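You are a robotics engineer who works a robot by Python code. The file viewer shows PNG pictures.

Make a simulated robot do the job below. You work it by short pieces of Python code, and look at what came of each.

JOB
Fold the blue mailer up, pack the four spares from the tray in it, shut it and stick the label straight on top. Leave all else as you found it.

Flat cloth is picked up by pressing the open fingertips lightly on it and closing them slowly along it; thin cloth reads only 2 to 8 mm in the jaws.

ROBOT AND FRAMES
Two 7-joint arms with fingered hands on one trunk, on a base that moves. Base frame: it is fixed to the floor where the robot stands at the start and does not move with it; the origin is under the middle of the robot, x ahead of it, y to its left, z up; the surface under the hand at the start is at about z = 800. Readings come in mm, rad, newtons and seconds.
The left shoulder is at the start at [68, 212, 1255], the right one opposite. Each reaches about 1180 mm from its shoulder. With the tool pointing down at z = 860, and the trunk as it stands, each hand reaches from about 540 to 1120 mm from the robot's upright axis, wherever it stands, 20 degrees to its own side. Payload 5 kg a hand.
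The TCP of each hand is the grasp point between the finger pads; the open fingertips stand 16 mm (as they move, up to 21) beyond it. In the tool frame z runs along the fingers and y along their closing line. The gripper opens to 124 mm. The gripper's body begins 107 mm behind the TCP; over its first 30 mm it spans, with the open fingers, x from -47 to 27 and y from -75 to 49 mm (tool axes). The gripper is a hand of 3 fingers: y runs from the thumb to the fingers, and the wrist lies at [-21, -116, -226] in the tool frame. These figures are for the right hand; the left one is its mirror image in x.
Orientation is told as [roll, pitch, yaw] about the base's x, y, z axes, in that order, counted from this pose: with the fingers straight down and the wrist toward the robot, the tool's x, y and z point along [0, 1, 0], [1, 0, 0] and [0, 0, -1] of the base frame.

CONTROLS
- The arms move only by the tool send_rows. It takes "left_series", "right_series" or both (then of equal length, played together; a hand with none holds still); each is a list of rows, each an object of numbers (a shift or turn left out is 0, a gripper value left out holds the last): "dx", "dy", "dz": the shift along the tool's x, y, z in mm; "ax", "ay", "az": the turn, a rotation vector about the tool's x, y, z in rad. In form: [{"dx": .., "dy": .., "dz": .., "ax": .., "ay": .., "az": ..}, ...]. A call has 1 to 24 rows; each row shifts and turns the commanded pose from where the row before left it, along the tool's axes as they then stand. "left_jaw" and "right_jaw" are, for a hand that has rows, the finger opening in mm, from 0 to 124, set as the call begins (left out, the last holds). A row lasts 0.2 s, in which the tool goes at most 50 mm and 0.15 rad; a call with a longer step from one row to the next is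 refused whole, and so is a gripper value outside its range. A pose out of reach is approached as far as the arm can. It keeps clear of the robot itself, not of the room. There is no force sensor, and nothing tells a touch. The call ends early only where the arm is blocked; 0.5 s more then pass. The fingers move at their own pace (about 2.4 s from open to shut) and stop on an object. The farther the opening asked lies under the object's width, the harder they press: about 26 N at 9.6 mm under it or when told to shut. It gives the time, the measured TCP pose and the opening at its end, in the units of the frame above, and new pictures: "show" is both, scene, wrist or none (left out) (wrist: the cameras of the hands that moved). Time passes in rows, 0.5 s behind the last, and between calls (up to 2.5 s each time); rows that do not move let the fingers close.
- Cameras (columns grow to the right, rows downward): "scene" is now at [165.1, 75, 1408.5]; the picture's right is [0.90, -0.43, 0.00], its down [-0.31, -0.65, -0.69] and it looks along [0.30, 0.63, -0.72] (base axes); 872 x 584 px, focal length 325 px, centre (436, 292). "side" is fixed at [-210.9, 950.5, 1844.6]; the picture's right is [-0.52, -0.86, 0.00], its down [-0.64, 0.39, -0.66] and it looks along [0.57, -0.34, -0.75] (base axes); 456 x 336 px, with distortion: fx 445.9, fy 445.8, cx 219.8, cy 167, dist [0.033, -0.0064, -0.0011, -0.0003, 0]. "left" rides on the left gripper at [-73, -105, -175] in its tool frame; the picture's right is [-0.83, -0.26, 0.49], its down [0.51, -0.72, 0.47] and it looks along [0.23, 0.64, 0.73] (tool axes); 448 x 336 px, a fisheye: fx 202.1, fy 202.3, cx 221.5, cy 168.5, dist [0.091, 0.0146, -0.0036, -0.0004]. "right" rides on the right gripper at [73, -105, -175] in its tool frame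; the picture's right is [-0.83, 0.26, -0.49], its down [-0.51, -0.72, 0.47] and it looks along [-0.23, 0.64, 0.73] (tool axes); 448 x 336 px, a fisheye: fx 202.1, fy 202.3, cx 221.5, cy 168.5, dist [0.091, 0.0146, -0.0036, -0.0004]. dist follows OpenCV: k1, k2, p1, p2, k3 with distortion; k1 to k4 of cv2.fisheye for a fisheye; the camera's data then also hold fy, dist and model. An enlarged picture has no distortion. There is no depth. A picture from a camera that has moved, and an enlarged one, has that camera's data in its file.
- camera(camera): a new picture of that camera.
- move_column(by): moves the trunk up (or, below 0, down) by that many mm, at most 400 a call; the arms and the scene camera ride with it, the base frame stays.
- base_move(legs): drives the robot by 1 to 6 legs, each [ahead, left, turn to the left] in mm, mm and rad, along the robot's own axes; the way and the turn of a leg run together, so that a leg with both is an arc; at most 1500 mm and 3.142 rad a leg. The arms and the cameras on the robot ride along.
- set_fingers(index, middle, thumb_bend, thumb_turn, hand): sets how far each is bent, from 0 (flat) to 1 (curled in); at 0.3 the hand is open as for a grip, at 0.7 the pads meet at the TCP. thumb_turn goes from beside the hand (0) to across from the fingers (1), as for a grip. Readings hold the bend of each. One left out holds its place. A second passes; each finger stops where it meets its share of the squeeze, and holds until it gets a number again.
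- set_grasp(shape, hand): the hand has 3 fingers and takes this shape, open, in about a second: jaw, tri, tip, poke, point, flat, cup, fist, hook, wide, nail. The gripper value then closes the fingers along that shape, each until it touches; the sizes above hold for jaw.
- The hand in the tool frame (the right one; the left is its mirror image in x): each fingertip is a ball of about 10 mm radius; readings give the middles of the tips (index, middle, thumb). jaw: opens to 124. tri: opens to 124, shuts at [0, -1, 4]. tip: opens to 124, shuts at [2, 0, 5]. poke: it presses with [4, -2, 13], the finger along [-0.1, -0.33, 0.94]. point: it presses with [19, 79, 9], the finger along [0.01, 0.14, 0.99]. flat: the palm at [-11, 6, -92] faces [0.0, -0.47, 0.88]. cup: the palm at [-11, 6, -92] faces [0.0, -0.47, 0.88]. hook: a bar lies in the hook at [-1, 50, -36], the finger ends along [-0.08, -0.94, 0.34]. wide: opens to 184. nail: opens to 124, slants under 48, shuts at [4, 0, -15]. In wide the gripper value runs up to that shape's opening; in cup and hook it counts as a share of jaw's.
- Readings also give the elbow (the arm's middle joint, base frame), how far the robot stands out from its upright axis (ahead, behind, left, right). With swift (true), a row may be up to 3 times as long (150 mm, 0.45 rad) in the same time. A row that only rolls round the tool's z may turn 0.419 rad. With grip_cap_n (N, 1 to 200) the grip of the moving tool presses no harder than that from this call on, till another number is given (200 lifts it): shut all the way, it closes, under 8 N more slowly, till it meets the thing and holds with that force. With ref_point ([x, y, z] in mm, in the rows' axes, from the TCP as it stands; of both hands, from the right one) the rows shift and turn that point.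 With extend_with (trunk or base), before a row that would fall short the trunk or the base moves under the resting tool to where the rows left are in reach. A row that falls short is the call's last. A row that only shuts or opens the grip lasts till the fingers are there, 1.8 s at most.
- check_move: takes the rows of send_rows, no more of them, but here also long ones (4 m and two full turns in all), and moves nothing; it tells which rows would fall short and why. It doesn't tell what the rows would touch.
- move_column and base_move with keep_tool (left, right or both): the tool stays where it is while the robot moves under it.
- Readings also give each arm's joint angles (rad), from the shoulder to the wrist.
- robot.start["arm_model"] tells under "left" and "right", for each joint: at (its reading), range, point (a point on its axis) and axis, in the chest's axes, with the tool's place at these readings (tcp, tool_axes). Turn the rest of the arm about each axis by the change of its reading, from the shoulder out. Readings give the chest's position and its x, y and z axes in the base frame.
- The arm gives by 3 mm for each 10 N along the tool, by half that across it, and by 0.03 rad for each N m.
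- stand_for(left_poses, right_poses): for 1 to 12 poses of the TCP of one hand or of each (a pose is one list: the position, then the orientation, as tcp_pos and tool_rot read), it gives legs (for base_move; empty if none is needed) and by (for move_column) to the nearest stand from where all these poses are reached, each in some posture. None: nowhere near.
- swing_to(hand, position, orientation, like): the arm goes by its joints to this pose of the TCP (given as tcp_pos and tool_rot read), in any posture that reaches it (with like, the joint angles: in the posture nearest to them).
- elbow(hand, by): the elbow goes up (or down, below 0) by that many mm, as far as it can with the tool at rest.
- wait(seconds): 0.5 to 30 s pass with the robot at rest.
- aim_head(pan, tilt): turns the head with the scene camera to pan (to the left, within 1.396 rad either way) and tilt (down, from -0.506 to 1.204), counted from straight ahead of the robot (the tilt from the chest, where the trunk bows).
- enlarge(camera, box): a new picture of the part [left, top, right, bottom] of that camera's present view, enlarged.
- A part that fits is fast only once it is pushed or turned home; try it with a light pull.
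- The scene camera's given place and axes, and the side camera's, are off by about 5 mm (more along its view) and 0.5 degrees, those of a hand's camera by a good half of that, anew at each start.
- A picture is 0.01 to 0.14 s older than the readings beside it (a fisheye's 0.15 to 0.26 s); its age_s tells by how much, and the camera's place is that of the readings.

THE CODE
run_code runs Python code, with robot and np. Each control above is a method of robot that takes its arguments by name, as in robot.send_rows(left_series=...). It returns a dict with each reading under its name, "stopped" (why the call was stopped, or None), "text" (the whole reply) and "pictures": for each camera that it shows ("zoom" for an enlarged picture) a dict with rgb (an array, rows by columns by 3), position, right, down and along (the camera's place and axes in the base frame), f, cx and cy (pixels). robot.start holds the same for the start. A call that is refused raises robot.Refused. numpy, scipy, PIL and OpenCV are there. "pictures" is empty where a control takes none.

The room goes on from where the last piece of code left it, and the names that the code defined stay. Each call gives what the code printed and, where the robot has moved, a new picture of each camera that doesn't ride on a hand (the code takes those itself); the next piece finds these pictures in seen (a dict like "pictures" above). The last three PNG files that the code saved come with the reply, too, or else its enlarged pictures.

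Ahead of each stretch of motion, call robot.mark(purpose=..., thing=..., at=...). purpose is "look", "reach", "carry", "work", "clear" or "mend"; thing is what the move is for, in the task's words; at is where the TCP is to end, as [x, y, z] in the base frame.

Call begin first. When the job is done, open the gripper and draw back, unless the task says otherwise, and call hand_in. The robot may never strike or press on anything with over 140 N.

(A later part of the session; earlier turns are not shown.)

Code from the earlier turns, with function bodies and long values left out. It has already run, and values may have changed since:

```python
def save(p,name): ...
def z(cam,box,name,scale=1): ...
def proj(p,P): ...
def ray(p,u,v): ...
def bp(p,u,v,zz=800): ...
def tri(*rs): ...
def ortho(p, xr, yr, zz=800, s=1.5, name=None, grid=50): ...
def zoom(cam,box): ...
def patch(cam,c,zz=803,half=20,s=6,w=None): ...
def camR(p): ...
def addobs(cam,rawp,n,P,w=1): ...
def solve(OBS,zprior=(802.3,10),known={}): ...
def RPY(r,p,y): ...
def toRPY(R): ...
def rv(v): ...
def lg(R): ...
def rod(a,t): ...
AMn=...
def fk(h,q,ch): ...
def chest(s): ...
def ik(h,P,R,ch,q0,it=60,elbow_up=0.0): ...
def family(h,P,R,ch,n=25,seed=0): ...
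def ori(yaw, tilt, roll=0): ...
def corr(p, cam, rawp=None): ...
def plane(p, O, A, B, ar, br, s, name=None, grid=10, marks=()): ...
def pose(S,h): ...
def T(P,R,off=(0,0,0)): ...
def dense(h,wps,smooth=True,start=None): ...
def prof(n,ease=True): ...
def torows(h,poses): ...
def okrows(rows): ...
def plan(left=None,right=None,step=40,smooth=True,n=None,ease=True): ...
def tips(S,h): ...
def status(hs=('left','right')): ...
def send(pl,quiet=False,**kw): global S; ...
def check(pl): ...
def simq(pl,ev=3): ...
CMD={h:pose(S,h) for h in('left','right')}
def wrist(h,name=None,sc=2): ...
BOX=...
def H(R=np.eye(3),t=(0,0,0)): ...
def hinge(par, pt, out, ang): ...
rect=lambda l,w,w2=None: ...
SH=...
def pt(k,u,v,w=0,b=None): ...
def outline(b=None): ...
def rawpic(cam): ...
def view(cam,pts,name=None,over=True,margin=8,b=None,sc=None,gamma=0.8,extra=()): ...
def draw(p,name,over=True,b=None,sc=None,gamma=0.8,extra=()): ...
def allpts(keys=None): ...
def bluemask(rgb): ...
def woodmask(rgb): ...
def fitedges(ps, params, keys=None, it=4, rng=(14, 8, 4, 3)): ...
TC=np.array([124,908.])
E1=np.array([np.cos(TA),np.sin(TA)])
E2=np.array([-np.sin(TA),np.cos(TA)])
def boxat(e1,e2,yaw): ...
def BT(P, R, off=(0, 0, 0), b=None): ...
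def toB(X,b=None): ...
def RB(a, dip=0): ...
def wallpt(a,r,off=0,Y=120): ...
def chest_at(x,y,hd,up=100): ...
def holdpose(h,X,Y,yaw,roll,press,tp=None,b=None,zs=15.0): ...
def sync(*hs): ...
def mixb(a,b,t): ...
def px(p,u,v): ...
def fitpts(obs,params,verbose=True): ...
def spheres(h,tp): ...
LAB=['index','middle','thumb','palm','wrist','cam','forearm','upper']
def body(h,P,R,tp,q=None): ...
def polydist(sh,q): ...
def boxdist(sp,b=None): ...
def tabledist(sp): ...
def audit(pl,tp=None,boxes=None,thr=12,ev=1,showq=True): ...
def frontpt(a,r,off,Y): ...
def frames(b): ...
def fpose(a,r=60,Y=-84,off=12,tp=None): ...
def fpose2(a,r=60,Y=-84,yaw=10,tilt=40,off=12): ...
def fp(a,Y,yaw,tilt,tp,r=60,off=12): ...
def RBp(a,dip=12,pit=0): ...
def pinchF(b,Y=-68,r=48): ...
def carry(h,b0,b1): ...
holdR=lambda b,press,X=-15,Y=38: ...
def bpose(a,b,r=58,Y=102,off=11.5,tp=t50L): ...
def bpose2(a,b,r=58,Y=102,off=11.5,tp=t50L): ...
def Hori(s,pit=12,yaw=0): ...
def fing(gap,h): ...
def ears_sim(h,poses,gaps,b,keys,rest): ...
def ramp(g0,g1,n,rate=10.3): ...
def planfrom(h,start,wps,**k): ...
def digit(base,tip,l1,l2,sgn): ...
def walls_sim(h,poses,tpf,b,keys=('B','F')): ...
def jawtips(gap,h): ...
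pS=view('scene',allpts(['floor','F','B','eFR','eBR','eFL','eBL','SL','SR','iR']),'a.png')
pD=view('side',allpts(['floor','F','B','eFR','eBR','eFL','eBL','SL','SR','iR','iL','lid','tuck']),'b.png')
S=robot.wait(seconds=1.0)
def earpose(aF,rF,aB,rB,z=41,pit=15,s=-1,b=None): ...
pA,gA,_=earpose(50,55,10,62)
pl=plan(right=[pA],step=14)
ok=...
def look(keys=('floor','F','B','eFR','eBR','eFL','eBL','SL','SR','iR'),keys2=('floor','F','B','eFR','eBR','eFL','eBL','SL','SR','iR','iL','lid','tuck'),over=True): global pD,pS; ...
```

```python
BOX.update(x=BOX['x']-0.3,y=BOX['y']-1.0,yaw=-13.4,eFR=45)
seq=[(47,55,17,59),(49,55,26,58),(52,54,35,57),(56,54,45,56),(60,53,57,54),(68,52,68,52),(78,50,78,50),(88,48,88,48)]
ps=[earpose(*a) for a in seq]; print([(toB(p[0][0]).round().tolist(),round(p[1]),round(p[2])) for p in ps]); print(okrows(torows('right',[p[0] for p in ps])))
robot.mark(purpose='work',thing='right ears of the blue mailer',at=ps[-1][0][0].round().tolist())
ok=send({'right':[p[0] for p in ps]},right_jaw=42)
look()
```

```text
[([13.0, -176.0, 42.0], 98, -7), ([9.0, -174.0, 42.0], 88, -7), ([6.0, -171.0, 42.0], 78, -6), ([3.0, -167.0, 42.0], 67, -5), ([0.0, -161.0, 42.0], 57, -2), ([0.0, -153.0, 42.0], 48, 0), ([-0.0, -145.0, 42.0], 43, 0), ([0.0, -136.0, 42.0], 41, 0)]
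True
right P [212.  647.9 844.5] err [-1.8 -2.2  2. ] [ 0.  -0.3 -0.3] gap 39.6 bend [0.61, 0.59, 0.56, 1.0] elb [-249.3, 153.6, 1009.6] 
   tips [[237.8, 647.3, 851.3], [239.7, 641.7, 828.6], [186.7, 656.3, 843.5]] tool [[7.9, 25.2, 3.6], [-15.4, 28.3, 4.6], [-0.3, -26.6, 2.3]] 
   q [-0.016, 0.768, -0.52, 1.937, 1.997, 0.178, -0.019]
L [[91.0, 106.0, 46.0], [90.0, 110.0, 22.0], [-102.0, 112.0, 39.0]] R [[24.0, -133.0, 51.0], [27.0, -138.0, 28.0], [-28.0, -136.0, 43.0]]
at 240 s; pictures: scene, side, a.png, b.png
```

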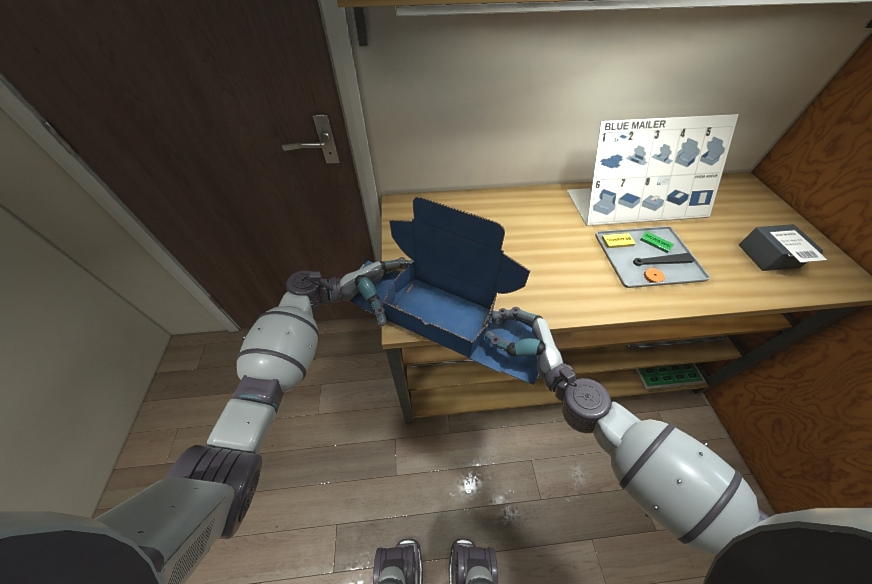

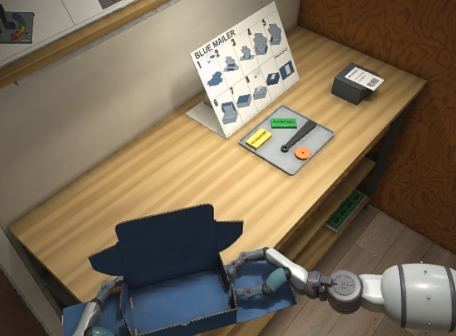

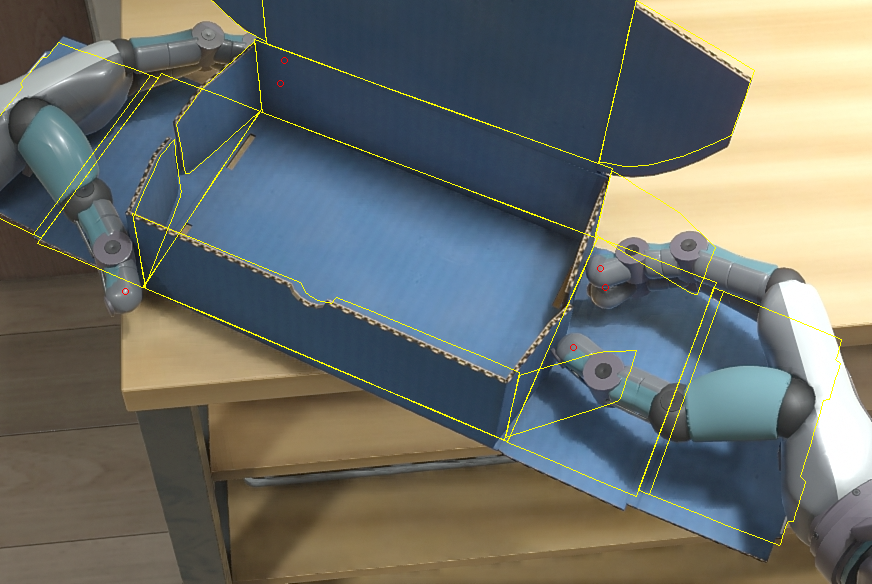

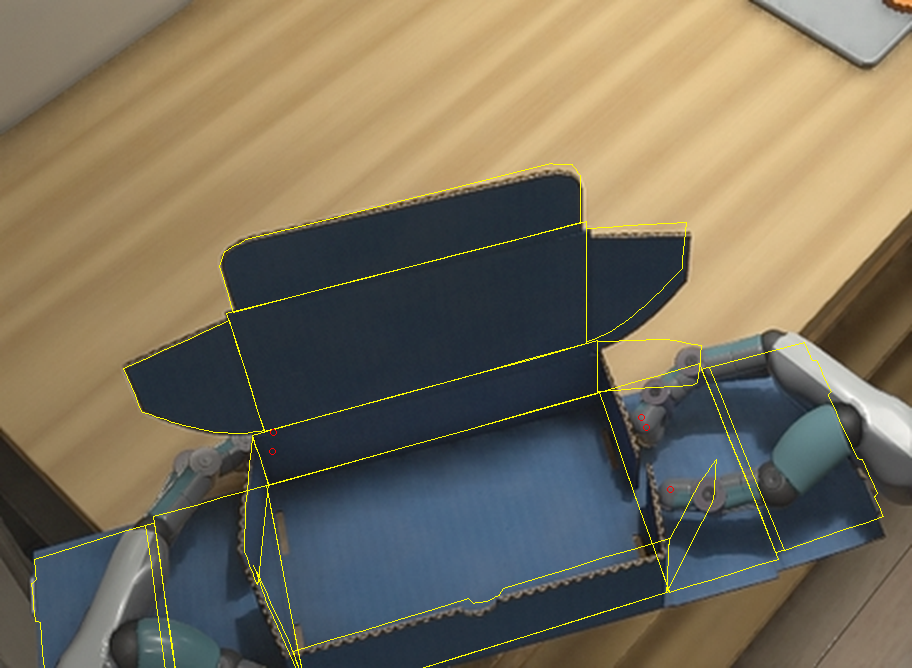

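```python
S=robot.wait(seconds=0.5); status()
BOX.update(eFR=85,eBR=88)
fitpts([(pS,(241,152),'floor',(41.5,114.7)),(pS,(127,212),'F',(76,-118.3)),(pS,(507,380),'F',(76,118.3)),(pS,(254,41),'B',(74.5,118.3)),(pS,(608,175),'B',(74.5,-118.3)),
        (pD,(282,534),'floor',(41.5,114.7)),(pS,(768,560),'iR',(73.5,-71)),(pD,(885,535),'iR',(73.5,-71)),(pD,(34,551),'iL',(73.5,-71)),(pS,(62,37),'iL',(73.5,-71)),
        (pD,(229,313),'lid',(150,110)),(pD,(591,229),'lid',(150,-110)),(pS,(568,306),'eFR',(72.3,-59)),(pD,(648,464),'eFR',(72.3,-59)),(pD,(660,556),'F',(76,118.3)),(pD,(635,456),'eBR',(72.3,59)),
        (pS,(175,122),'eBL',(72.3,-59)),(pS,(167,138),'eFL',(72.3,59))],['x','y','yaw','F','B','eBR','eFR','eBL','eFL','lid'])
for h in ('left','right'):
    sp=body(h,*pose(S,h),S[h+'_fingertips']); print(h,toB(tips(S,h)).round(),[(k,round(d,1),l) for k,(d,l) in boxdist(sp).items() if d<10])
draw(pS,'a.png');draw(pD,'b.png')
pL=view('left',allpts(['eFL','eBL','SL']),'c.png',over=True,margin=25)
```

```text
left P [265.7 878.2 836.6] err [-1.   0.1  1.1] [-0.1  0.4  0.3] gap 168.2 bend [0.2, 0.21, 0.0, 1.0] elb [-225.2, 1049.2, 935.6] 
   tips [[357.6, 866.6, 846.0], [357.9, 869.2, 822.7], [170.9, 916.6, 839.4]] tool [[-7.9, 92.1, -11.0], [15.5, 92.0, -8.7], [1.2, -101.0, -16.5]] 
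   q [0.475, 0.293, -0.183, 1.23, 1.754, -1.271, -0.162]
right P [212.2 647.7 844.9] err [-1.6 -2.4  2.4] [ 0.  -0.3 -0.3] gap 40.0 bend [0.59, 0.58, 0.57, 1.0] elb [-247.0, 149.5, 1009.3] 
   tips [[241.6, 647.8, 852.4], [240.0, 640.7, 828.7], [183.0, 657.9, 844.5]] tool [[8.9, 28.6, 4.9], [-15.8, 28.6, 4.0], [0.5, -30.8, 3.0]] 
   q [-0.014, 0.77, -0.52, 1.937, 1.997, 0.178, -0.019]
{'x': 242.17, 'y': 785.7, 'yaw': -15.24, 'F': 91.98, 'B': 91.15, 'eBR': 87.61, 'eFR': 82.1, 'eBL': 75.09, 'eFL': 76.19, 'lid': 0.17} res [0.3 1.2 1.  0.9 1.9 1.7 2.4 0.5 1.  1.  1.4 1.  1.  1.5 4.2 1.2 0.6 0.8]
left [[  90.  108.   46.]
 [  90.  111.   22.]
 [-103.  108.   39.]] [('F', np.float64(8.5), 'thumb'), ('B', np.float64(-1.6), 'middle'), ('eFL', np.float64(8.5), 'thumb'), ('eBL', np.float64(-1.6), 'middle'), ('iL', np.float64(7.7), 'wrist')]
right [[  36. -133.   52.]
 [  36. -140.   28.]
 [ -24. -139.   44.]] [('eFR', np.float64(1.0), 'thumb'), ('eBR', np.float64(2.0), 'index')]
at 241 s; pictures: scene, side, a.png, b.png, c.png
```

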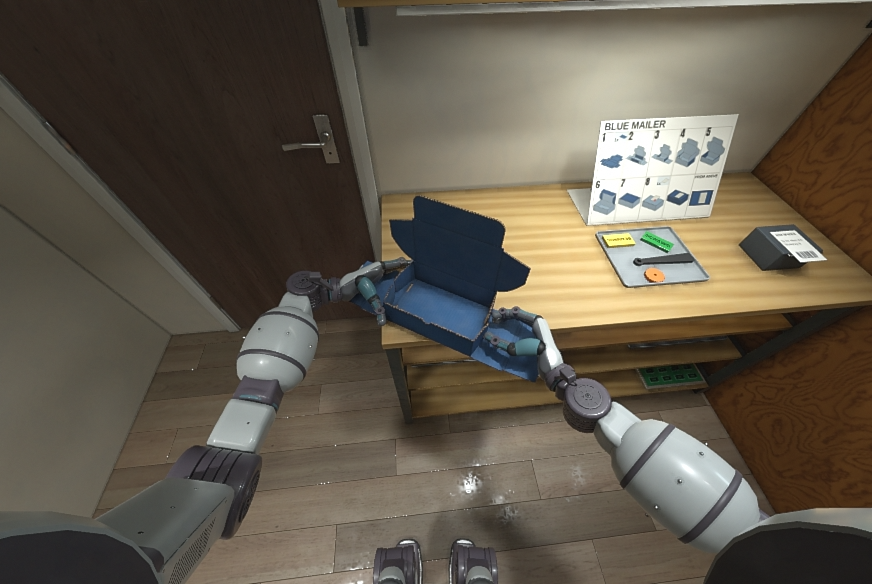

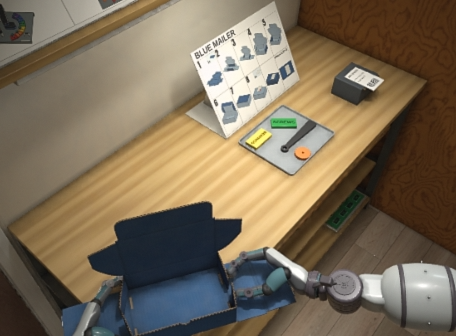

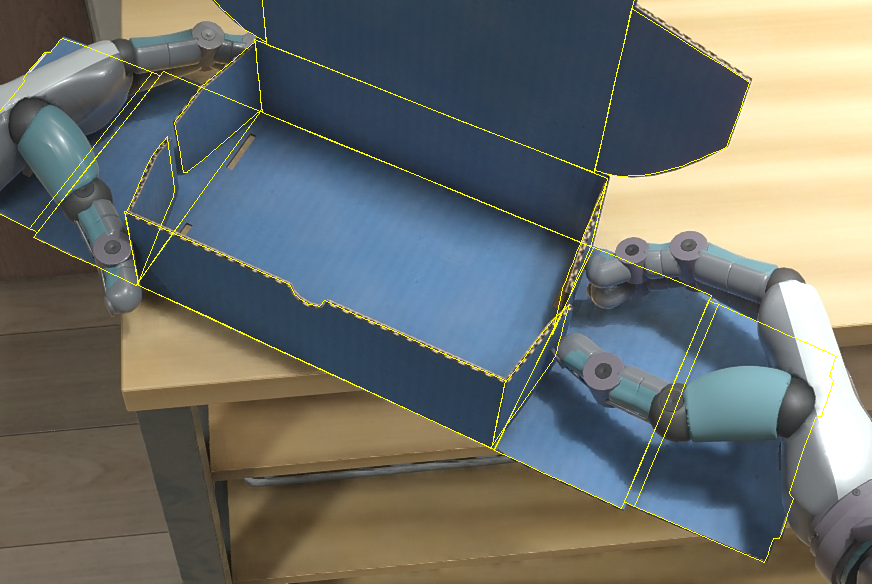

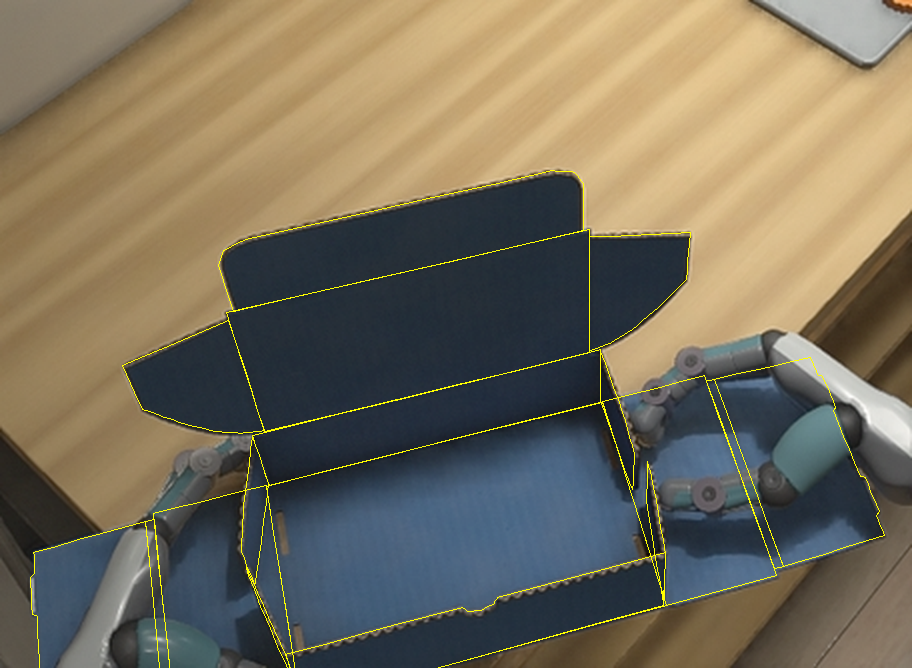

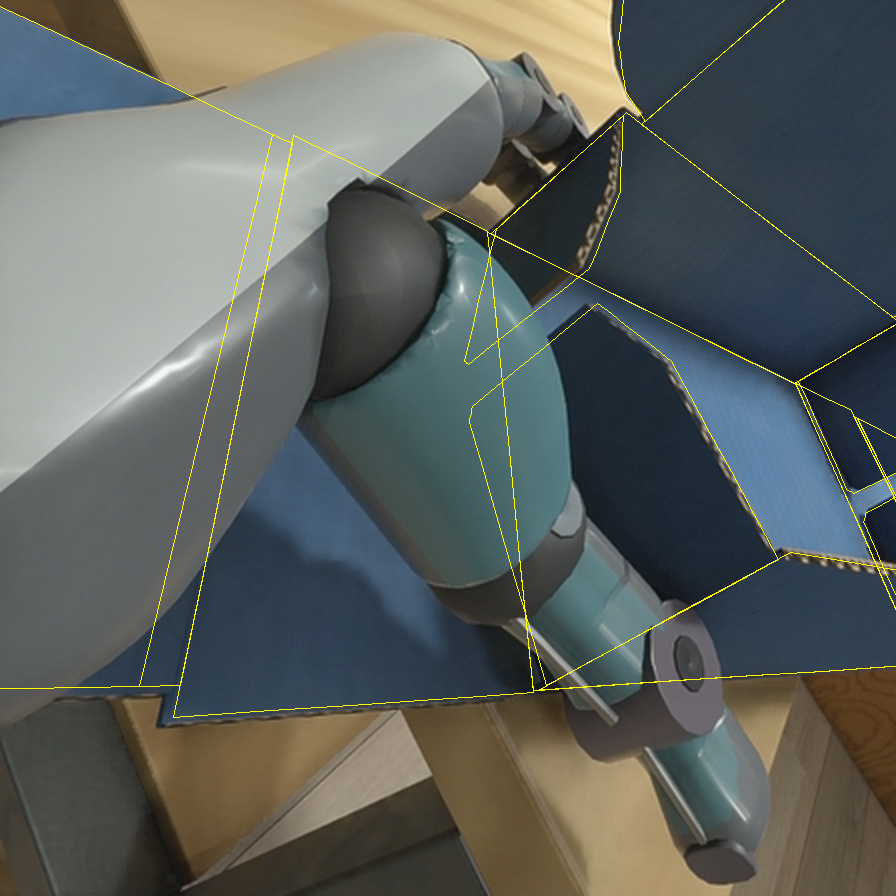

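```python
wp=[BT([3,-115,42],Hori(-1,15,-1)),BT([2,-95,42],Hori(-1,15,0))]
pl=plan(right=wp,step=11)
b1=ears_sim('right',pl['right'],[42]*len(pl['right']),dict(BOX),['eFR','eBR'],{'eFR':-9,'eBR':5})
robot.mark(purpose='work',thing='right ears of the blue mailer',at=wp[-1][0].round().tolist())
ok=send(pl)
look()
```

```text
0 g42 eFR 93 (thumb d0 u50 w-12); eBR 100 (index d0 u37 w-11) [] 
1 g42 eFR 112 (thumb d1 u46 w-13); eBR 117 (index d0 u41 w-11) [] 
2 g42 eFR 128 (thumb d1 u48 w-13); eBR 132 (index d0 u48 w-11) [] 
3 g42 eFR 133 (thumb d0 u52 w-12); eBR 138 (index d0 u51 w-12) [] 
right P [218.9 693.4 842.9] err [-0.2 -0.1  0.4] [ 0.  -0.5 -0.2] gap 42.5 bend [0.59, 0.58, 0.55, 1.0] elb [-213.8, 169.8, 997.9] 
   tips [[247.4, 692.2, 850.2], [246.5, 685.6, 826.8], [190.0, 704.5, 842.4]] tool [[8.5, 27.8, 4.4], [-15.8, 28.6, 4.0], [0.5, -30.8, 3.0]] 
   q [0.098, 0.749, -0.668, 1.93, 2.103, 0.309, -0.124]
L [[90.0, 108.0, 47.0], [90.0, 111.0, 22.0], [-103.0, 107.0, 39.0]] R [[30.0, -89.0, 50.0], [31.0, -95.0, 26.0], [-29.0, -92.0, 42.0]]
at 242 s; pictures: scene, side, a.png, b.png
```

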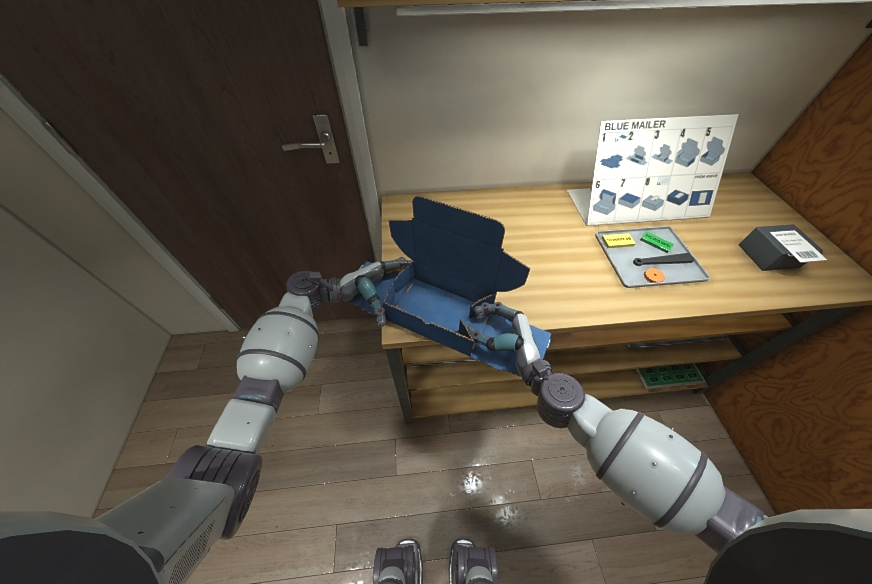

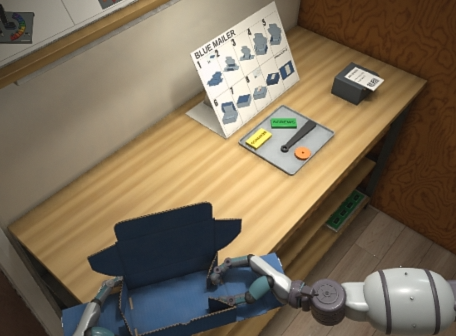

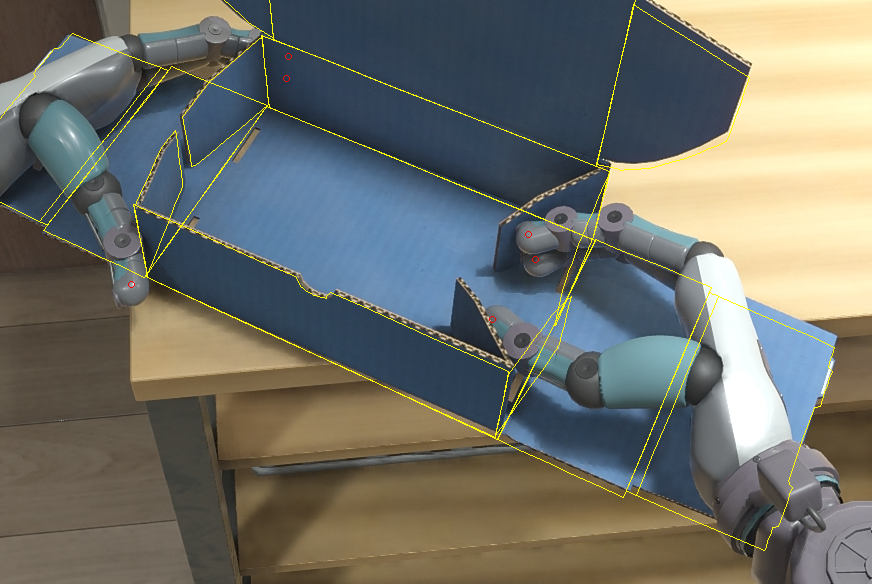

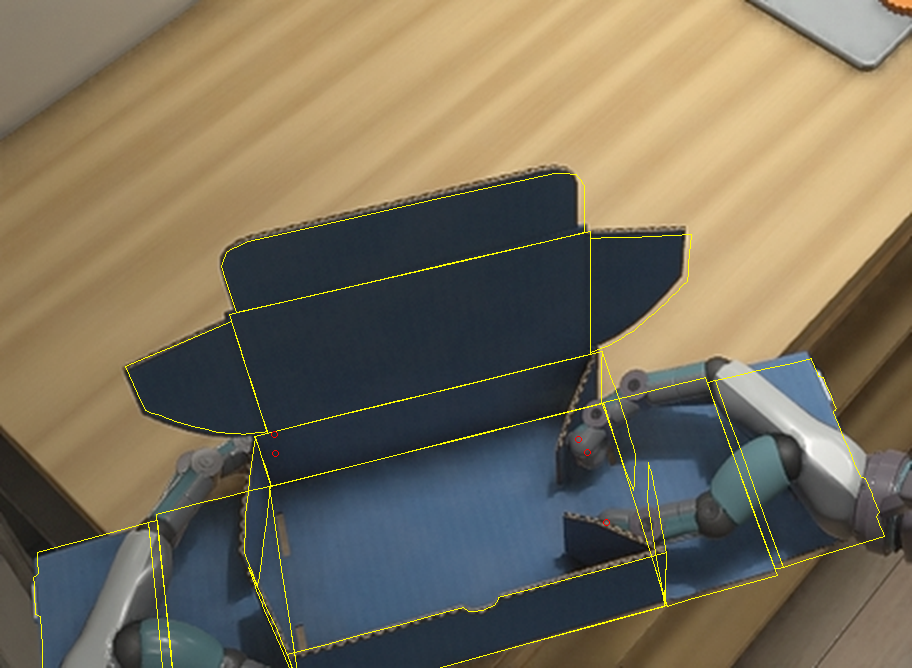

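```python
BOX.update(eFR=130,eBR=130)
fitpts([(pS,(247,146),'floor',(41.5,114.7)),(pS,(135,204),'F',(76,-118.3)),(pS,(510,368),'F',(76,118.3)),(pS,(262,36),'B',(74.5,118.3)),(pS,(608,168),'B',(74.5,-118.3)),
        (pD,(284,535),'floor',(41.5,114.7)),(pS,(837,337),'iR',(73.5,71)),(pD,(807,352),'iR',(73.5,71)),(pD,(37,552),'iL',(73.5,-71)),(pS,(70,34),'iL',(73.5,-71)),
        (pD,(227,312),'lid',(150,110)),(pD,(589,228),'lid',(150,-110)),(pS,(459,279),'eFR',(72.3,-59)),(pD,(565,514),'eFR',(72.3,-59)),(pS,(498,223),'eBR',(72.3,59)),(pD,(558,450),'eBR',(72.3,59)),
        (pS,(182,116),'eBL',(72.3,-59)),(pS,(175,132),'eFL',(72.3,59))],['x','y','yaw','F','B','eBR','eFR','eBL','eFL','lid'])
draw(pS,'a.png')
def e12(X): X=np.atleast_2d(X); return np.c_[(X[:,:2]-TC)@E1,(X[:,:2]-TC)@E2]
def Bw(P,b=None): return BT(P,np.eye(3),b=b)[0]
for P in [(-77,-120),(77,-120),(-77,-197),(77,-197),(-71,-276),(0,-276),(71,-276),(-40,-245),(0,-245),(0,-230),(-77,120),(-71,276),(71,276)]:
    print(P,e12(Bw([*P,0])).round())
print(LAB)
```

```text
{'x': 244.04, 'y': 785.11, 'yaw': -14.57, 'F': 91.54, 'B': 91.65, 'eBR': 129.43, 'eFR': 136.7, 'eBL': 74.36, 'eFL': 76.19, 'lid': -0.77} res [0.9 0.7 1.2 1.2 0.9 2.4 1.9 1.  2.  0.4 0.9 0.9 0.8 0.8 1.2 1.2 0.7 1.1]
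(-77, -120) [[ -53. -214.]]
(77, -120) [[  78. -296.]]
(-77, -197) [[ -94. -279.]]
(77, -197) [[  36. -361.]]
(-71, -276) [[-131. -349.]]
(0, -276) [[ -71. -387.]]
(71, -276) [[ -11. -425.]]
(-40, -245) [[ -88. -339.]]
(0, -245) [[ -54. -361.]]
(0, -230) [[ -46. -348.]]
(-77, 120) [[ 76. -11.]]
(-71, 276) [[165. 117.]]
(71, 276) [[284.  41.]]
['index', 'middle', 'thumb', 'palm', 'wrist', 'cam', 'forearm', 'upper']
at 242 s; pictures: a.png
```

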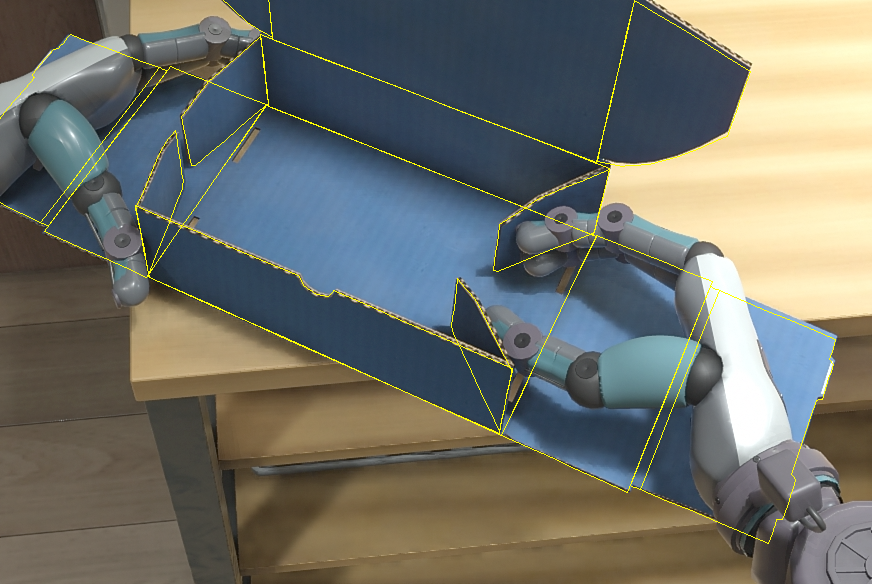

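```python
from scipy.optimize import minimize
from scipy.spatial.transform import Rotation as Ro, Slerp
def flap_sim(h,poses,gaps,b,side,st=None,smax=90.5,verbose=True,others=True):
    b=dict(b); ks=['S'+side,'t'+side,'i'+side]; x=np.array([b[k] for k in ks],float); pl_=np.zeros(3) if st is None else st.copy(); K=np.array([155,146,146.]); out=[]
    prev=None
    for n,((P,R),g) in enumerate(zip(poses,gaps)):
        sp1=body(h,P,R,jawtips(g,h))
        for tt in ([1] if prev is None else (.2,.4,.6,.8,1)):
            sp=sp1 if prev is None else prev+(sp1-prev)*tt
            def dist(x):
                f=frames(dict(b,**dict(zip(ks,x)))); D=[];Ls=[]
                for k in (ks[0],ks[2]):
                    M=f[k]; l=(sp[:,:3]-M[:3,3])@M[:3,:3]; D.append(np.hypot(polydist(SH[k],l[:,:2]),l[:,2])-sp[:,3]-1.2); Ls.append(l)
                return np.array(D),Ls
            def E(x):
                e=np.abs(x-pl_); en=np.where(e<57,e*e/2,57*e-57*57/2)@K
                return (en+3e4*np.sum(np.minimum(dist(x)[0],0)**2))/1e4
            x=minimize(E,x,method='L-BFGS-B',bounds=[(max(-30,x[0]-12),min(smax,x[0]+12)),(x[1]-12,min(100,x[1]+12)),(x[2]-12,min(100,x[2]+12))],options=dict(eps=1e-3,maxiter=40)).x
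            e=x-pl_; pl_+=np.sign(e)*np.maximum(np.abs(e)-57,0)
        prev=sp1; D,Ls=dist(x); b.update(zip(ks,x)); out.append(dict(b))
        if verbose:
            s=''
            for j,nm in enumerate(('out','in')):
                i=D[j].argmin(); s+=' | %s %s d%.1f u%.0f v%.0f w%.0f'%(nm,LAB[int(sp[i,4])],D[j,i],*Ls[j][i])
            o=['%s %.0f %s'%(k,d,l) for k,(d,l) in boxdist(sp,b).items() if d<6 and k not in ks] if others else ''
            d,l=tabledist(sp)
            print(n,'g%.0f S%.0f a%.0f'%(g,x[0],x[1]+x[2]),s,o,('table %.0f %s'%(d,l) if d<12 else ''))
    return out
def ikm(h,pose_,q0=None):
    q,e=ik(h,*pose_,chest(S),np.array(S[h+'_joint angles']) if q0 is None else q0,80); rg=AMn[h]['rg']; mg=np.minimum(q-rg[:,0],rg[:,1]-q); return q,e,mg
print(AMn['right']['rg'])
for tilt,roll in [(70,40),(70,0),(45,20),(45,0),(20,0),(20,-15),(0,0),(0,-20),(0,-30)]:
    p=BT([0,-100,70],ori(90,tilt,roll)); q,e,mg=ikm('right',p); print(tilt,roll,q.round(2),'e%.1f'%e,mg.min().round(2),mg.argmin()+1,fk('right',q,chest(S))[2][3].round())
for pit,yaw in[(0,-10),(0,0),(-10,0),(-10,10)]:
    p=BT([-30,-250,-25],Hori(-1,pit,yaw)); q,e,mg=ikm('right',p); print('H',pit,yaw,q.round(2),'e%.1f'%e,mg.min().round(2),mg.argmin()+1,fk('right',q,chest(S))[2][3].round())
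```

```text
[[-1.15  2.97]
 [-0.4   2.57]
 [-2.57  2.57]
 [ 0.03  2.51]
 [-2.86  2.86]
 [-2.01  2.01]
 [-3.    3.  ]]
70 40 [-0.02  0.62 -0.44  2.03  1.7   0.07 -0.36] e148.3 0.49 4 [-269.  205.  967.]
70 0 [ 0.16  0.69 -0.55  1.97  1.9   0.02 -0.07] e402.1 0.55 4 [-191.  192.  984.]
45 20 [ 1.07  1.04 -1.66  1.76  0.48  0.5   0.81] e0.0 0.75 4 [  15.  132. 1189.]
45 0 [ 0.03  0.68 -0.47  2.01  1.7   0.07 -0.26] e339.1 0.5 4 [-242.  185.  982.]
20 0 [ 0.7   0.98 -1.01  1.98  1.37 -0.5  -0.51] e0.0 0.54 4 [ -38.  133. 1121.]
20 -15 [ 1.63  0.97 -2.22  2.07  2.58  0.29 -1.62] e0.0 0.28 5 [  89.  164. 1307.]
0 0 [ 1.32  0.95 -1.64  1.99  1.14 -0.65  0.01] e0.0 0.52 4 [  75.  171. 1231.]
0 -20 [ 0.89  0.92 -1.23  2.14  0.56 -0.9   0.07] e0.0 0.37 4 [  13.  167. 1131.]
0 -30 [ 0.68  0.86 -1.05  2.19  0.32 -0.98 -0.01] e0.0 0.33 4 [ -31.  176. 1076.]
H 0 -10 [-0.35  0.52 -0.18  1.95  1.57  0.11  0.3 ] e77.9 0.56 4 [-405.  209.  986.]
H 0 0 [-0.14  0.6  -0.36  1.83  1.7   0.05  0.15] e123.8 0.68 4 [-313.  200.  972.]
H -10 0 [-0.29  0.68 -0.2   1.94  2.1  -0.08  0.02] e133.4 0.57 4 [-350.  154. 1014.]
H -10 10 [-0.02  0.69 -0.44  1.81  1.9  -0.04  0.03] e182.0 0.7 4 [-257.  178.  987.]
at 242 s; pictures: none, as the robot has not moved
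```

```python
f42=fing(42,'right'); print(f42)
W0=[BT([15,-170,42],Hori(-1,14,-1),f42),BT([5,-255,36],Hori(-1,8,-3),f42),BT([-2,-300,5],Hori(-1,0,-4),f42),BT([-4,-292,-24],Hori(-1,-4,-4),f42),BT([-4,-252,-26],Hori(-1,-5,-3),f42)]
p0=plan(right=W0,step=35)
print(len(p0['right'])); audit(p0,tp={'right':jawtips(42,'right')},boxes=[dict(BOX,eFR=80,eBR=80)]*len(p0['right']),thr=10)
```

```text
[-3.85 31.    4.95]
9
0 l F 8 thumb; l B -1 middle; l eFL 8 thumb; l eBL -1 middle; l iL 7 wrist; r eFR -10 thumb; r eBR -11 index
1 l F 8 thumb; l B -1 middle; l eFL 8 thumb; l eBL -1 middle; l iL 7 wrist; r eFR 2 thumb; r eBR -3 index
2 l F 8 thumb; l B -1 middle; l eFL 8 thumb; l eBL -1 middle; l iL 7 wrist
3 l F 8 thumb; l B -1 middle; l eFL 8 thumb; l eBL -1 middle; l iL 7 wrist
4 l F 8 thumb; l B -1 middle; l eFL 8 thumb; l eBL -1 middle; l iL 7 wrist
5 l F 8 thumb; l B -1 middle; l eFL 8 thumb; l eBL -1 middle; l iL 7 wrist; r iR 10 middle
6 l F 8 thumb; l B -1 middle; l eFL 8 thumb; l eBL -1 middle; l iL 7 wrist
7 l F 8 thumb; l B -1 middle; l eFL 8 thumb; l eBL -1 middle; l iL 7 wrist; r iR 4 index
8 l F 8 thumb; l B -1 middle; l eFL 8 thumb; l eBL -1 middle; l iL 7 wrist; r iR 3 index
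right q end [-0.26  0.05  0.27  1.64  2.21 -0.79 -0.52] min margin 0.45 j 2 elb [-435.  405.  918.]
at 242 s; pictures: none, as the robot has not moved
```

```python
def fball(Sd,al,r,s=-1,off=11.5):
    d=lambda a:np.array([s*np.cos(np.radians(a)),np.sin(np.radians(a))])
    p=np.array([120*s,1.5])+76.7*d(Sd)+6*d(Sd+al/2)+r*d(Sd+al)+off*d(Sd+al-90); return p
def sl(Ra,Rb,t): return Ra@rv(lg(Ra.T@Rb)*t)
G=45; fG=fing(G,'right')
Ha=Hori(-1,-5,-3); Rm=ori(90,45,0)
rows=[(14,10,40,sl(Ha,Rm,0.08),-4),(35,24,32,sl(Ha,Rm,0.3),-3),(60,35,28,sl(Ha,Rm,0.58),-2),(80,38,28,sl(Ha,Rm,0.82),-1),(90,48,31,Rm,0),(90,70,41,ori(90,33,-5),0),(90,92,46,ori(90,22,-10),0),(90,116,47,ori(90,13,-14),0),(90,140,51,ori(90,8,-17),0)]
W1=[BT([X,*fball(a,b_,r)],R,fG) for a,b_,r,R,X in rows]
for w in W1: print(toB(w[0]+w[1]@fG).round(),toB(w[0]+w[1]@jawtips(G,'right')[2]).round())
p1=planfrom('right',p0['right'][-1],W1,step=22)
print(len(p1))
bb=flap_sim('right',p1,[G]*len(p1),dict(BOX,eFR=88,eBR=88),'R')
qs=simq({'right':p0['right']+p1},3)
```

```text
[  -4. -241.   28.] [ -69. -243.   24.]
[  -3. -213.   71.] [ -63. -226.   47.]
[  -2. -169.  103.] [ -44. -197.   61.]
[  -1. -129.  113.] [ -22. -170.   66.]
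[  -0. -102.  113.] [  -4. -150.   68.]
[ -0. -82. 108.] [  -1. -138.   74.]
[  0. -69.  92.] [   0. -131.   69.]
[  0. -68.  71.] [  -1. -132.   58.]
[  0. -73.  49.] [  -2. -138.   41.]
35
0 g45 S2 a2  | out thumb d43.3 u129 v-68 w-19 | in index d-0.0 u48 v-3 w-11 [] 
1 g45 S10 a8  | out thumb d39.7 u126 v-69 w-16 | in index d-0.0 u45 v-4 w-11 [] 
2 g45 S17 a14  | out middle d37.1 u120 v-3 w-22 | in index d-0.0 u44 v-5 w-11 [] 
3 g45 S21 a18  | out middle d33.7 u117 v-2 w-19 | in index d-0.0 u43 v-6 w-11 [] 
4 g45 S25 a20  | out middle d30.9 u116 v-1 w-16 | in index d-0.0 u42 v-7 w-11 [] 
5 g45 S29 a23  | out middle d28.4 u114 v-0 w-13 | in index d-0.0 u41 v-7 w-11 [] 
6 g45 S32 a26  | out middle d26.0 u112 v1 w-10 | in index d-0.0 u40 v-8 w-11 [] 
7 g45 S35 a29  | out middle d24.0 u111 v2 w-8 | in index d-0.0 u40 v-8 w-11 [] 
8 g45 S38 a31  | out middle d22.3 u110 v3 w-5 | in index d-0.1 u39 v-9 w-11 [] 
9 g45 S42 a34  | out middle d20.9 u109 v4 w-2 | in index d-0.1 u39 v-9 w-11 [] 
10 g45 S45 a37  | out middle d19.9 u108 v5 w1 | in index d-0.1 u38 v-10 w-11 [] 
11 g45 S47 a41  | out middle d19.5 u107 v5 w5 | in index d-0.1 u39 v-10 w-11 [] 
12 g45 S50 a44  | out middle d19.6 u106 v6 w8 | in index d-0.1 u39 v-11 w-11 [] 
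13 g45 S52 a47  | out middle d20.1 u106 v7 w12 | in index d-0.1 u39 v-11 w-11 [] 
14 g45 S58 a43  | out middle d19.3 u106 v8 w9 | in middle d-0.0 u22 v8 w-11 [] 
15 g45 S64 a38  | out middle d18.9 u106 v8 w7 | in middle d-0.1 u21 v8 w-11 [] 
16 g45 S69 a34  | out middle d18.9 u106 v9 w5 | in middle d-0.1 u22 v9 w-11 [] 
17 g45 S73 a33  | out middle d19.4 u107 v9 w5 | in middle d-0.1 u22 v9 w-11 [] 
18 g45 S76 a34  | out middle d20.2 u108 v10 w6 | in middle d-0.1 u23 v10 w-11 [] 
19 g45 S80 a35  | out middle d21.0 u108 v10 w7 | in middle d-0.1 u24 v10 w-11 [] 
20 g45 S83 a36  | out middle d21.7 u109 v11 w8 | in middle d-0.1 u25 v11 w-11 [] 
21 g45 S86 a38  | out middle d22.7 u109 v12 w9 | in middle d-0.1 u26 v12 w-11 [] 
22 g45 S88 a40  | out thumb d23.1 u67 v-10 w-35 | in middle d-0.1 u27 v12 w-11 [] 
23 g45 S90 a43  | out thumb d20.6 u66 v-6 w-33 | in middle d-0.1 u29 v13 w-11 [] 
24 g45 S90 a50  | out thumb d16.7 u67 v-3 w-29 | in middle d-0.1 u32 v12 w-11 [] 
25 g45 S90 a59  | out thumb d12.4 u69 v-2 w-25 | in index d-0.1 u34 v-12 w-11 [] 
26 g45 S90 a66  | out thumb d8.4 u71 v-1 w-21 | in index d-0.1 u38 v-12 w-11 [] 
27 g45 S87 a78  | out thumb d-0.0 u73 v-1 w-12 | in index d-0.1 u46 v-12 w-11 [] 
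28 g45 S89 a82  | out thumb d-0.0 u72 v-0 w-12 | in index d-0.1 u45 v-12 w-11 [] 
29 g45 S90 a90  | out thumb d-0.7 u69 v0 w-12 | in index d-0.1 u45 v-12 w-11 ['eFR 4 thumb', 'eBR 3 thumb'] 
30 g45 S90 a99  | out thumb d-0.7 u66 v0 w-12 | in index d-0.1 u45 v-12 w-11 ['eFR 1 thumb', 'eBR 2 thumb'] 
31 g45 S90 a110  | out thumb d-0.2 u61 v-0 w-12 | in index d-0.2 u45 v-12 w-11 ['eFR -1 thumb', 'eBR -0 thumb'] 
32 g45 S89 a123  | out thumb d-0.1 u53 v-1 w-12 | in index d-0.2 u49 v-12 w-11 ['eFR -0 thumb', 'eBR 0 thumb'] 
33 g45 S85 a136  | out thumb d-0.2 u45 v-1 w-12 | in index d-0.1 u56 v-12 w-11 ['eFR 3 thumb', 'eBR 4 thumb'] 
34 g45 S82 a141  | out thumb d-0.2 u41 v-2 w-12 | in index d-0.1 u61 v-12 w-11 ['eFR 5 thumb', 'eBR 6 thumb'] 
right 0 e 0.0 [ 0.07  0.77 -0.64  1.95  2.09  0.3  -0.1 ] elb [-221.  159. 1005.] wr [ 41. 494. 881.]
right 3 e 0.0 [-0.33  0.35  0.04  1.97  1.83 -0.31 -0.09] elb [-426.  271.  957.] wr [ -9. 392. 865.]
right 6 e 0.0 [-0.29  0.08  0.31  1.65  2.23 -0.81 -0.5 ] elb [-446.  387.  925.] wr [-45. 333. 744.]
right 9 e 0.0 [-0.26  0.06  0.27  1.67  2.2  -0.79 -0.52] elb [-437.  401.  919.] wr [-30. 369. 747.]
right 12 e 0.0 [-0.27  0.1   0.26  1.78  2.15 -0.8  -0.56] elb [-435.  383.  922.] wr [-10. 365. 795.]
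right 15 e 0.0 [-0.23  0.13  0.25  1.8   2.1  -0.86 -0.67] elb [-414.  371.  917.] wr [ 17. 360. 818.]
right 18 e 0.0 [-0.19  0.17  0.24  1.82  2.05 -0.91 -0.79] elb [-391.  358.  914.] wr [ 46. 360. 842.]
right 21 e 0.0 [-0.14  0.21  0.21  1.84  1.99 -0.96 -0.89] elb [-365.  346.  911.] wr [ 76. 365. 868.]
right 24 e 0.0 [-0.09  0.25  0.17  1.85  1.91 -1.   -1.  ] elb [-337.  334.  910.] wr [104. 375. 894.]
right 27 e 0.0 [-0.04  0.29  0.13  1.87  1.83 -1.02 -1.09] elb [-308.  322.  910.] wr [130. 388. 922.]
right 30 e 0.0 [ 0.02  0.33  0.08  1.89  1.74 -1.05 -1.18] elb [-279.  311.  913.] wr [153. 405. 948.]
right 33 e 0.0 [ 0.07  0.37  0.01  1.92  1.62 -1.05 -1.23] elb [-252.  300.  918.] wr [168. 427. 979.]
right 36 e 0.0 [ 0.13  0.43 -0.1   2.01  1.33 -1.03 -1.02] elb [-222.  282.  927.] wr [ 167.  468. 1028.]
right 39 e 0.0 [ 0.18  0.45 -0.2   2.07  1.02 -1.09 -0.85] elb [-200.  284.  930.] wr [ 157.  513. 1056.]
right 42 e 0.0 [ 0.19  0.43 -0.28  2.1   0.75 -1.15 -0.76] elb [-197.  293.  926.] wr [ 141.  549. 1056.]
right 43 e 0.0 [ 0.19  0.43 -0.29  2.1   0.72 -1.15 -0.76] elb [-199.  294.  926.] wr [ 138.  553. 1053.]
at 242 s; pictures: none, as the robot has not moved
```

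```python
G=46; fG=fing(G,'right')
W0=[BT([15,-170,42],Hori(-1,14,-1),fG),BT([5,-258,37],Hori(-1,8,-3),fG),BT([-2,-304,4],Hori(-1,0,-4),fG),BT([-4,-295,-29],Hori(-1,-4,-4),fG),BT([-4,-250,-29],Hori(-1,-5,-3),fG)]
p0=plan(right=W0,step=30); print(len(p0['right'])); check(p0)
for P,R in p0['right']:
    sp=body('right',P,R,jawtips(G,'right')); print(toB(P+R@fG).round(),[(k,round(d,1),l) for k,(d,l) in boxdist(sp).items() if d<12 and k in('iR','SR','tR')],round(tabledist(sp)[0]))
robot.mark(purpose='reach',thing='right side flap of the blue mailer',at=W0[-1][0].round().tolist())
ok=send(p0,right_jaw=G)
look()
```

```text
11
11 rows: every row is in reach
right fingertips at the last pose, as now bent (base frame): [[170.0, 543.0, 784.0], [172.0, 544.0, 761.0], [114.0, 560.0, 776.0]]
[  29. -104.   38.] [] 17
[  23. -130.   41.] [] 19
[  16. -163.   42.] [] 20
[  12. -196.   42.] [] 26
[   8. -230.   40.] [] 39
[   5. -262.   36.] [('iR', np.float64(11.6), 'middle')] 55
[  -1. -295.   19.] [('iR', np.float64(8.5), 'middle')] 72
[  -2. -302.  -10.] [] 77
[  -5. -288.  -29.] [('iR', np.float64(11.5), 'index')] 71
[  -4. -264.  -29.] [('iR', np.float64(6.8), 'index')] 57
[  -4. -250.  -29.] [('iR', np.float64(6.5), 'index')] 50
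right P [141.  547.2 775.1] err [-3.2 -1.9  0.2] [-0.1 -0.3 -0.1] gap 45.7 bend [0.55, 0.55, 0.55, 1.0] elb [-434.4, 377.0, 923.7] 
   tips [[172.5, 541.3, 784.2], [173.0, 543.5, 760.9], [110.1, 560.9, 775.6]] tool [[8.5, 31.9, 4.7], [-14.9, 31.5, 4.9], [0.4, -33.6, 3.7]] 
   q [-0.274, 0.11, 0.204, 1.628, 2.327, -0.747, -0.604]
L [[89.0, 107.0, 47.0], [89.0, 110.0, 22.0], [-98.0, 103.0, 39.0]] R [[-8.0, -254.0, -16.0], [-8.0, -252.0, -40.0], [-73.0, -251.0, -25.0]]
at 246 s; pictures: scene, side, a.png, b.png
```

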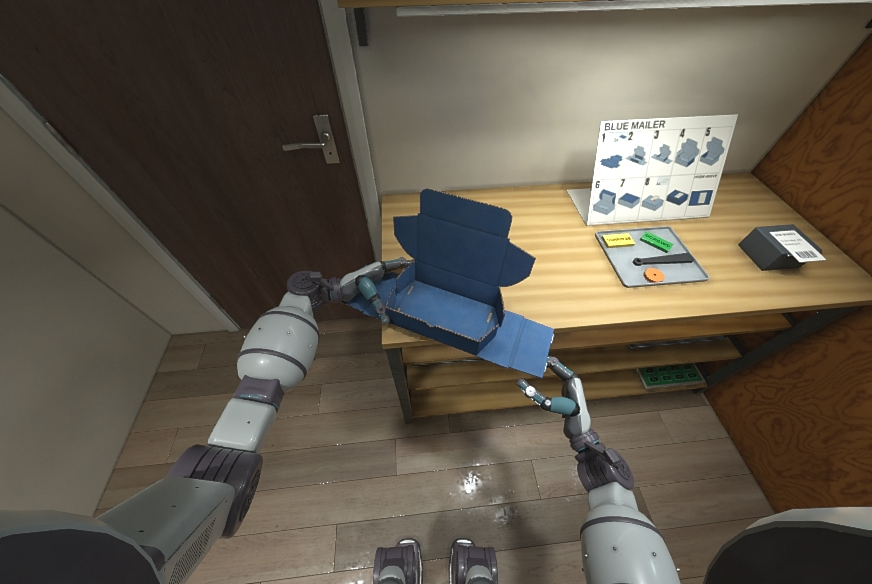

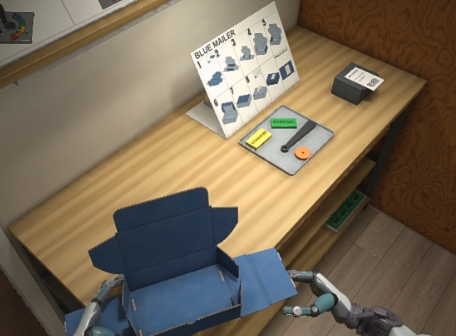

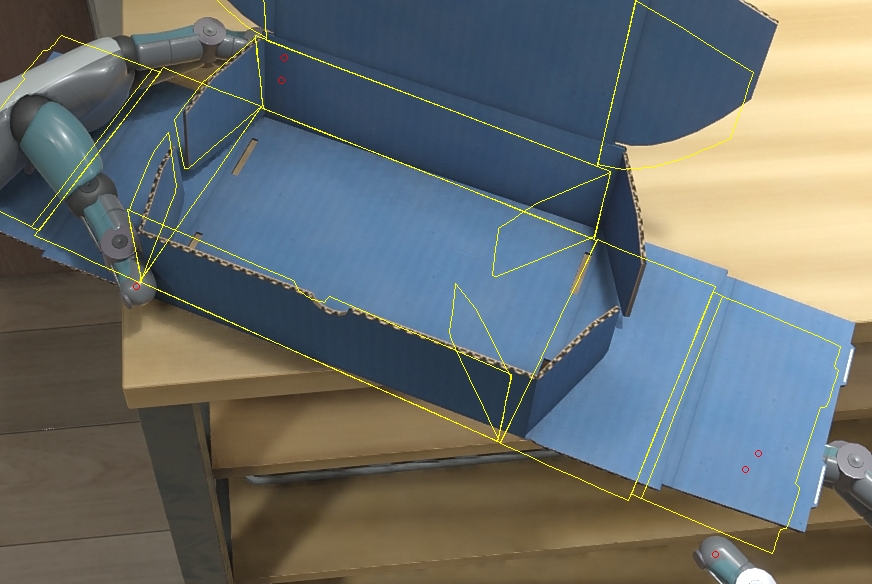

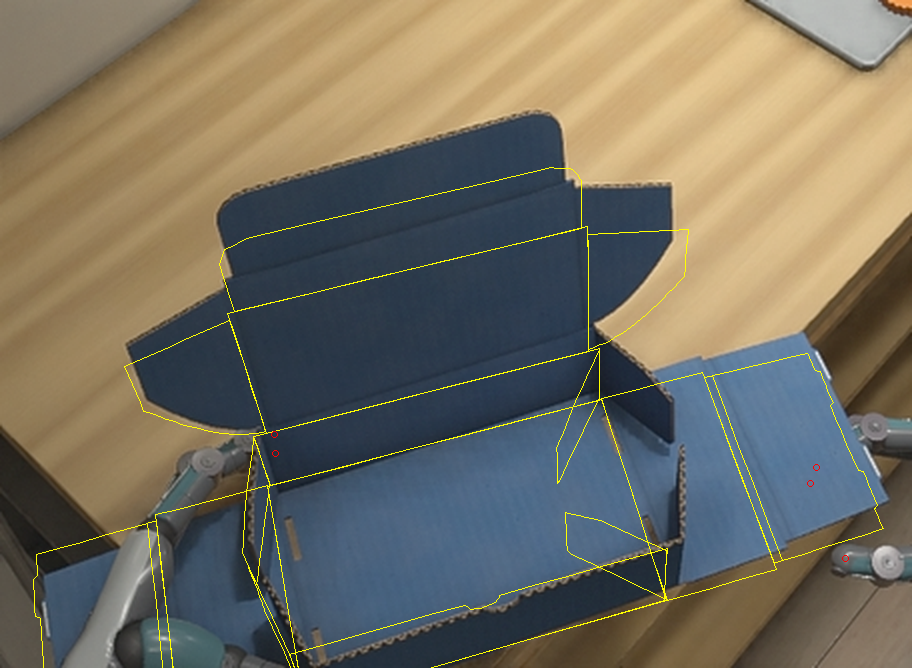

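```python
BOX.update(eFR=72,eBR=68,yaw=-11,F=86,B=84)
fitpts([(pS,(245,157),'floor',(41.5,114.7)),(pS,(580,273),'floor',(41.5,-114.7)),(pS,(141,231),'F',(76,-118.3)),(pS,(536,376),'F',(76,118.3)),(pS,(256,35),'B',(74.5,118.3)),(pS,(625,150),'B',(74.5,-118.3)),
        (pD,(293,539),'floor',(41.5,114.7)),(pS,(853,321),'iR',(73.5,71)),(pS,(805,531),'iR',(73.5,-71)),(pD,(804,332),'iR',(73.5,71)),(pD,(887,500),'iR',(73.5,-71)),(pD,(45,574),'iL',(73.5,-71)),
        (pD,(224,278),'lid',(150,110)),(pD,(574,179),'lid',(150,-110)),(pS,(618,307),'eFR',(72.3,-59)),(pD,(682,445),'eFR',(72.3,-59)),(pS,(644,262),'eBR',(72.3,59)),(pD,(672,401),'eBR',(72.3,59)),
        (pS,(183,114),'eBL',(72.3,-59)),(pS,(171,151),'eFL',(72.3,59))],['x','y','yaw','F','B','eBR','eFR','eBL','eFL','lid'])
draw(pS,'a.png');draw(pD,'b.png')
for h in ('left','right'):
    sp=body(h,*pose(S,h),S[h+'_fingertips']); print(h,toB(tips(S,h)).round(),[(k,round(d,1),l) for k,(d,l) in boxdist(sp).items() if d<10])
print(e12([BOX['x'],BOX['y']]))
for k,v in (('eFR',-3),('eBR',3)): print(k,toB(pt(k,69,v)).round(1))
```

```text
{'x': 242.81, 'y': 777.37, 'yaw': -10.87, 'F': 88.84, 'B': 84.3, 'eBR': 64.37, 'eFR': 68.46, 'eBL': 74.02, 'eFL': 76.36, 'lid': -1.99} res [0.6 0.3 1.8 0.9 3.2 0.6 0.5 1.5 1.2 1.5 0.9 2.2 0.9 1.3 0.4 1.8 1.4 0.9 0.2 2.5]
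left [[ 95. 108.  47.]
 [ 96. 112.  22.]
 [-92. 117.  39.]] [('F', np.float64(0.1), 'thumb'), ('B', np.float64(-0.4), 'index'), ('eFL', np.float64(0.1), 'thumb'), ('eBL', np.float64(-0.4), 'index'), ('iL', np.float64(7.5), 'wrist')]
right [[ -24. -245.  -16.]
 [ -24. -243.  -40.]
 [ -90. -238.  -25.]] [('iR', np.float64(5.6), 'index')]
[[  73.19 -160.7 ]]
eFR [ -12.9 -143.6    5.8]
eBR [  15.4 -148.1   10.7]
at 246 s; pictures: a.png, b.png
```

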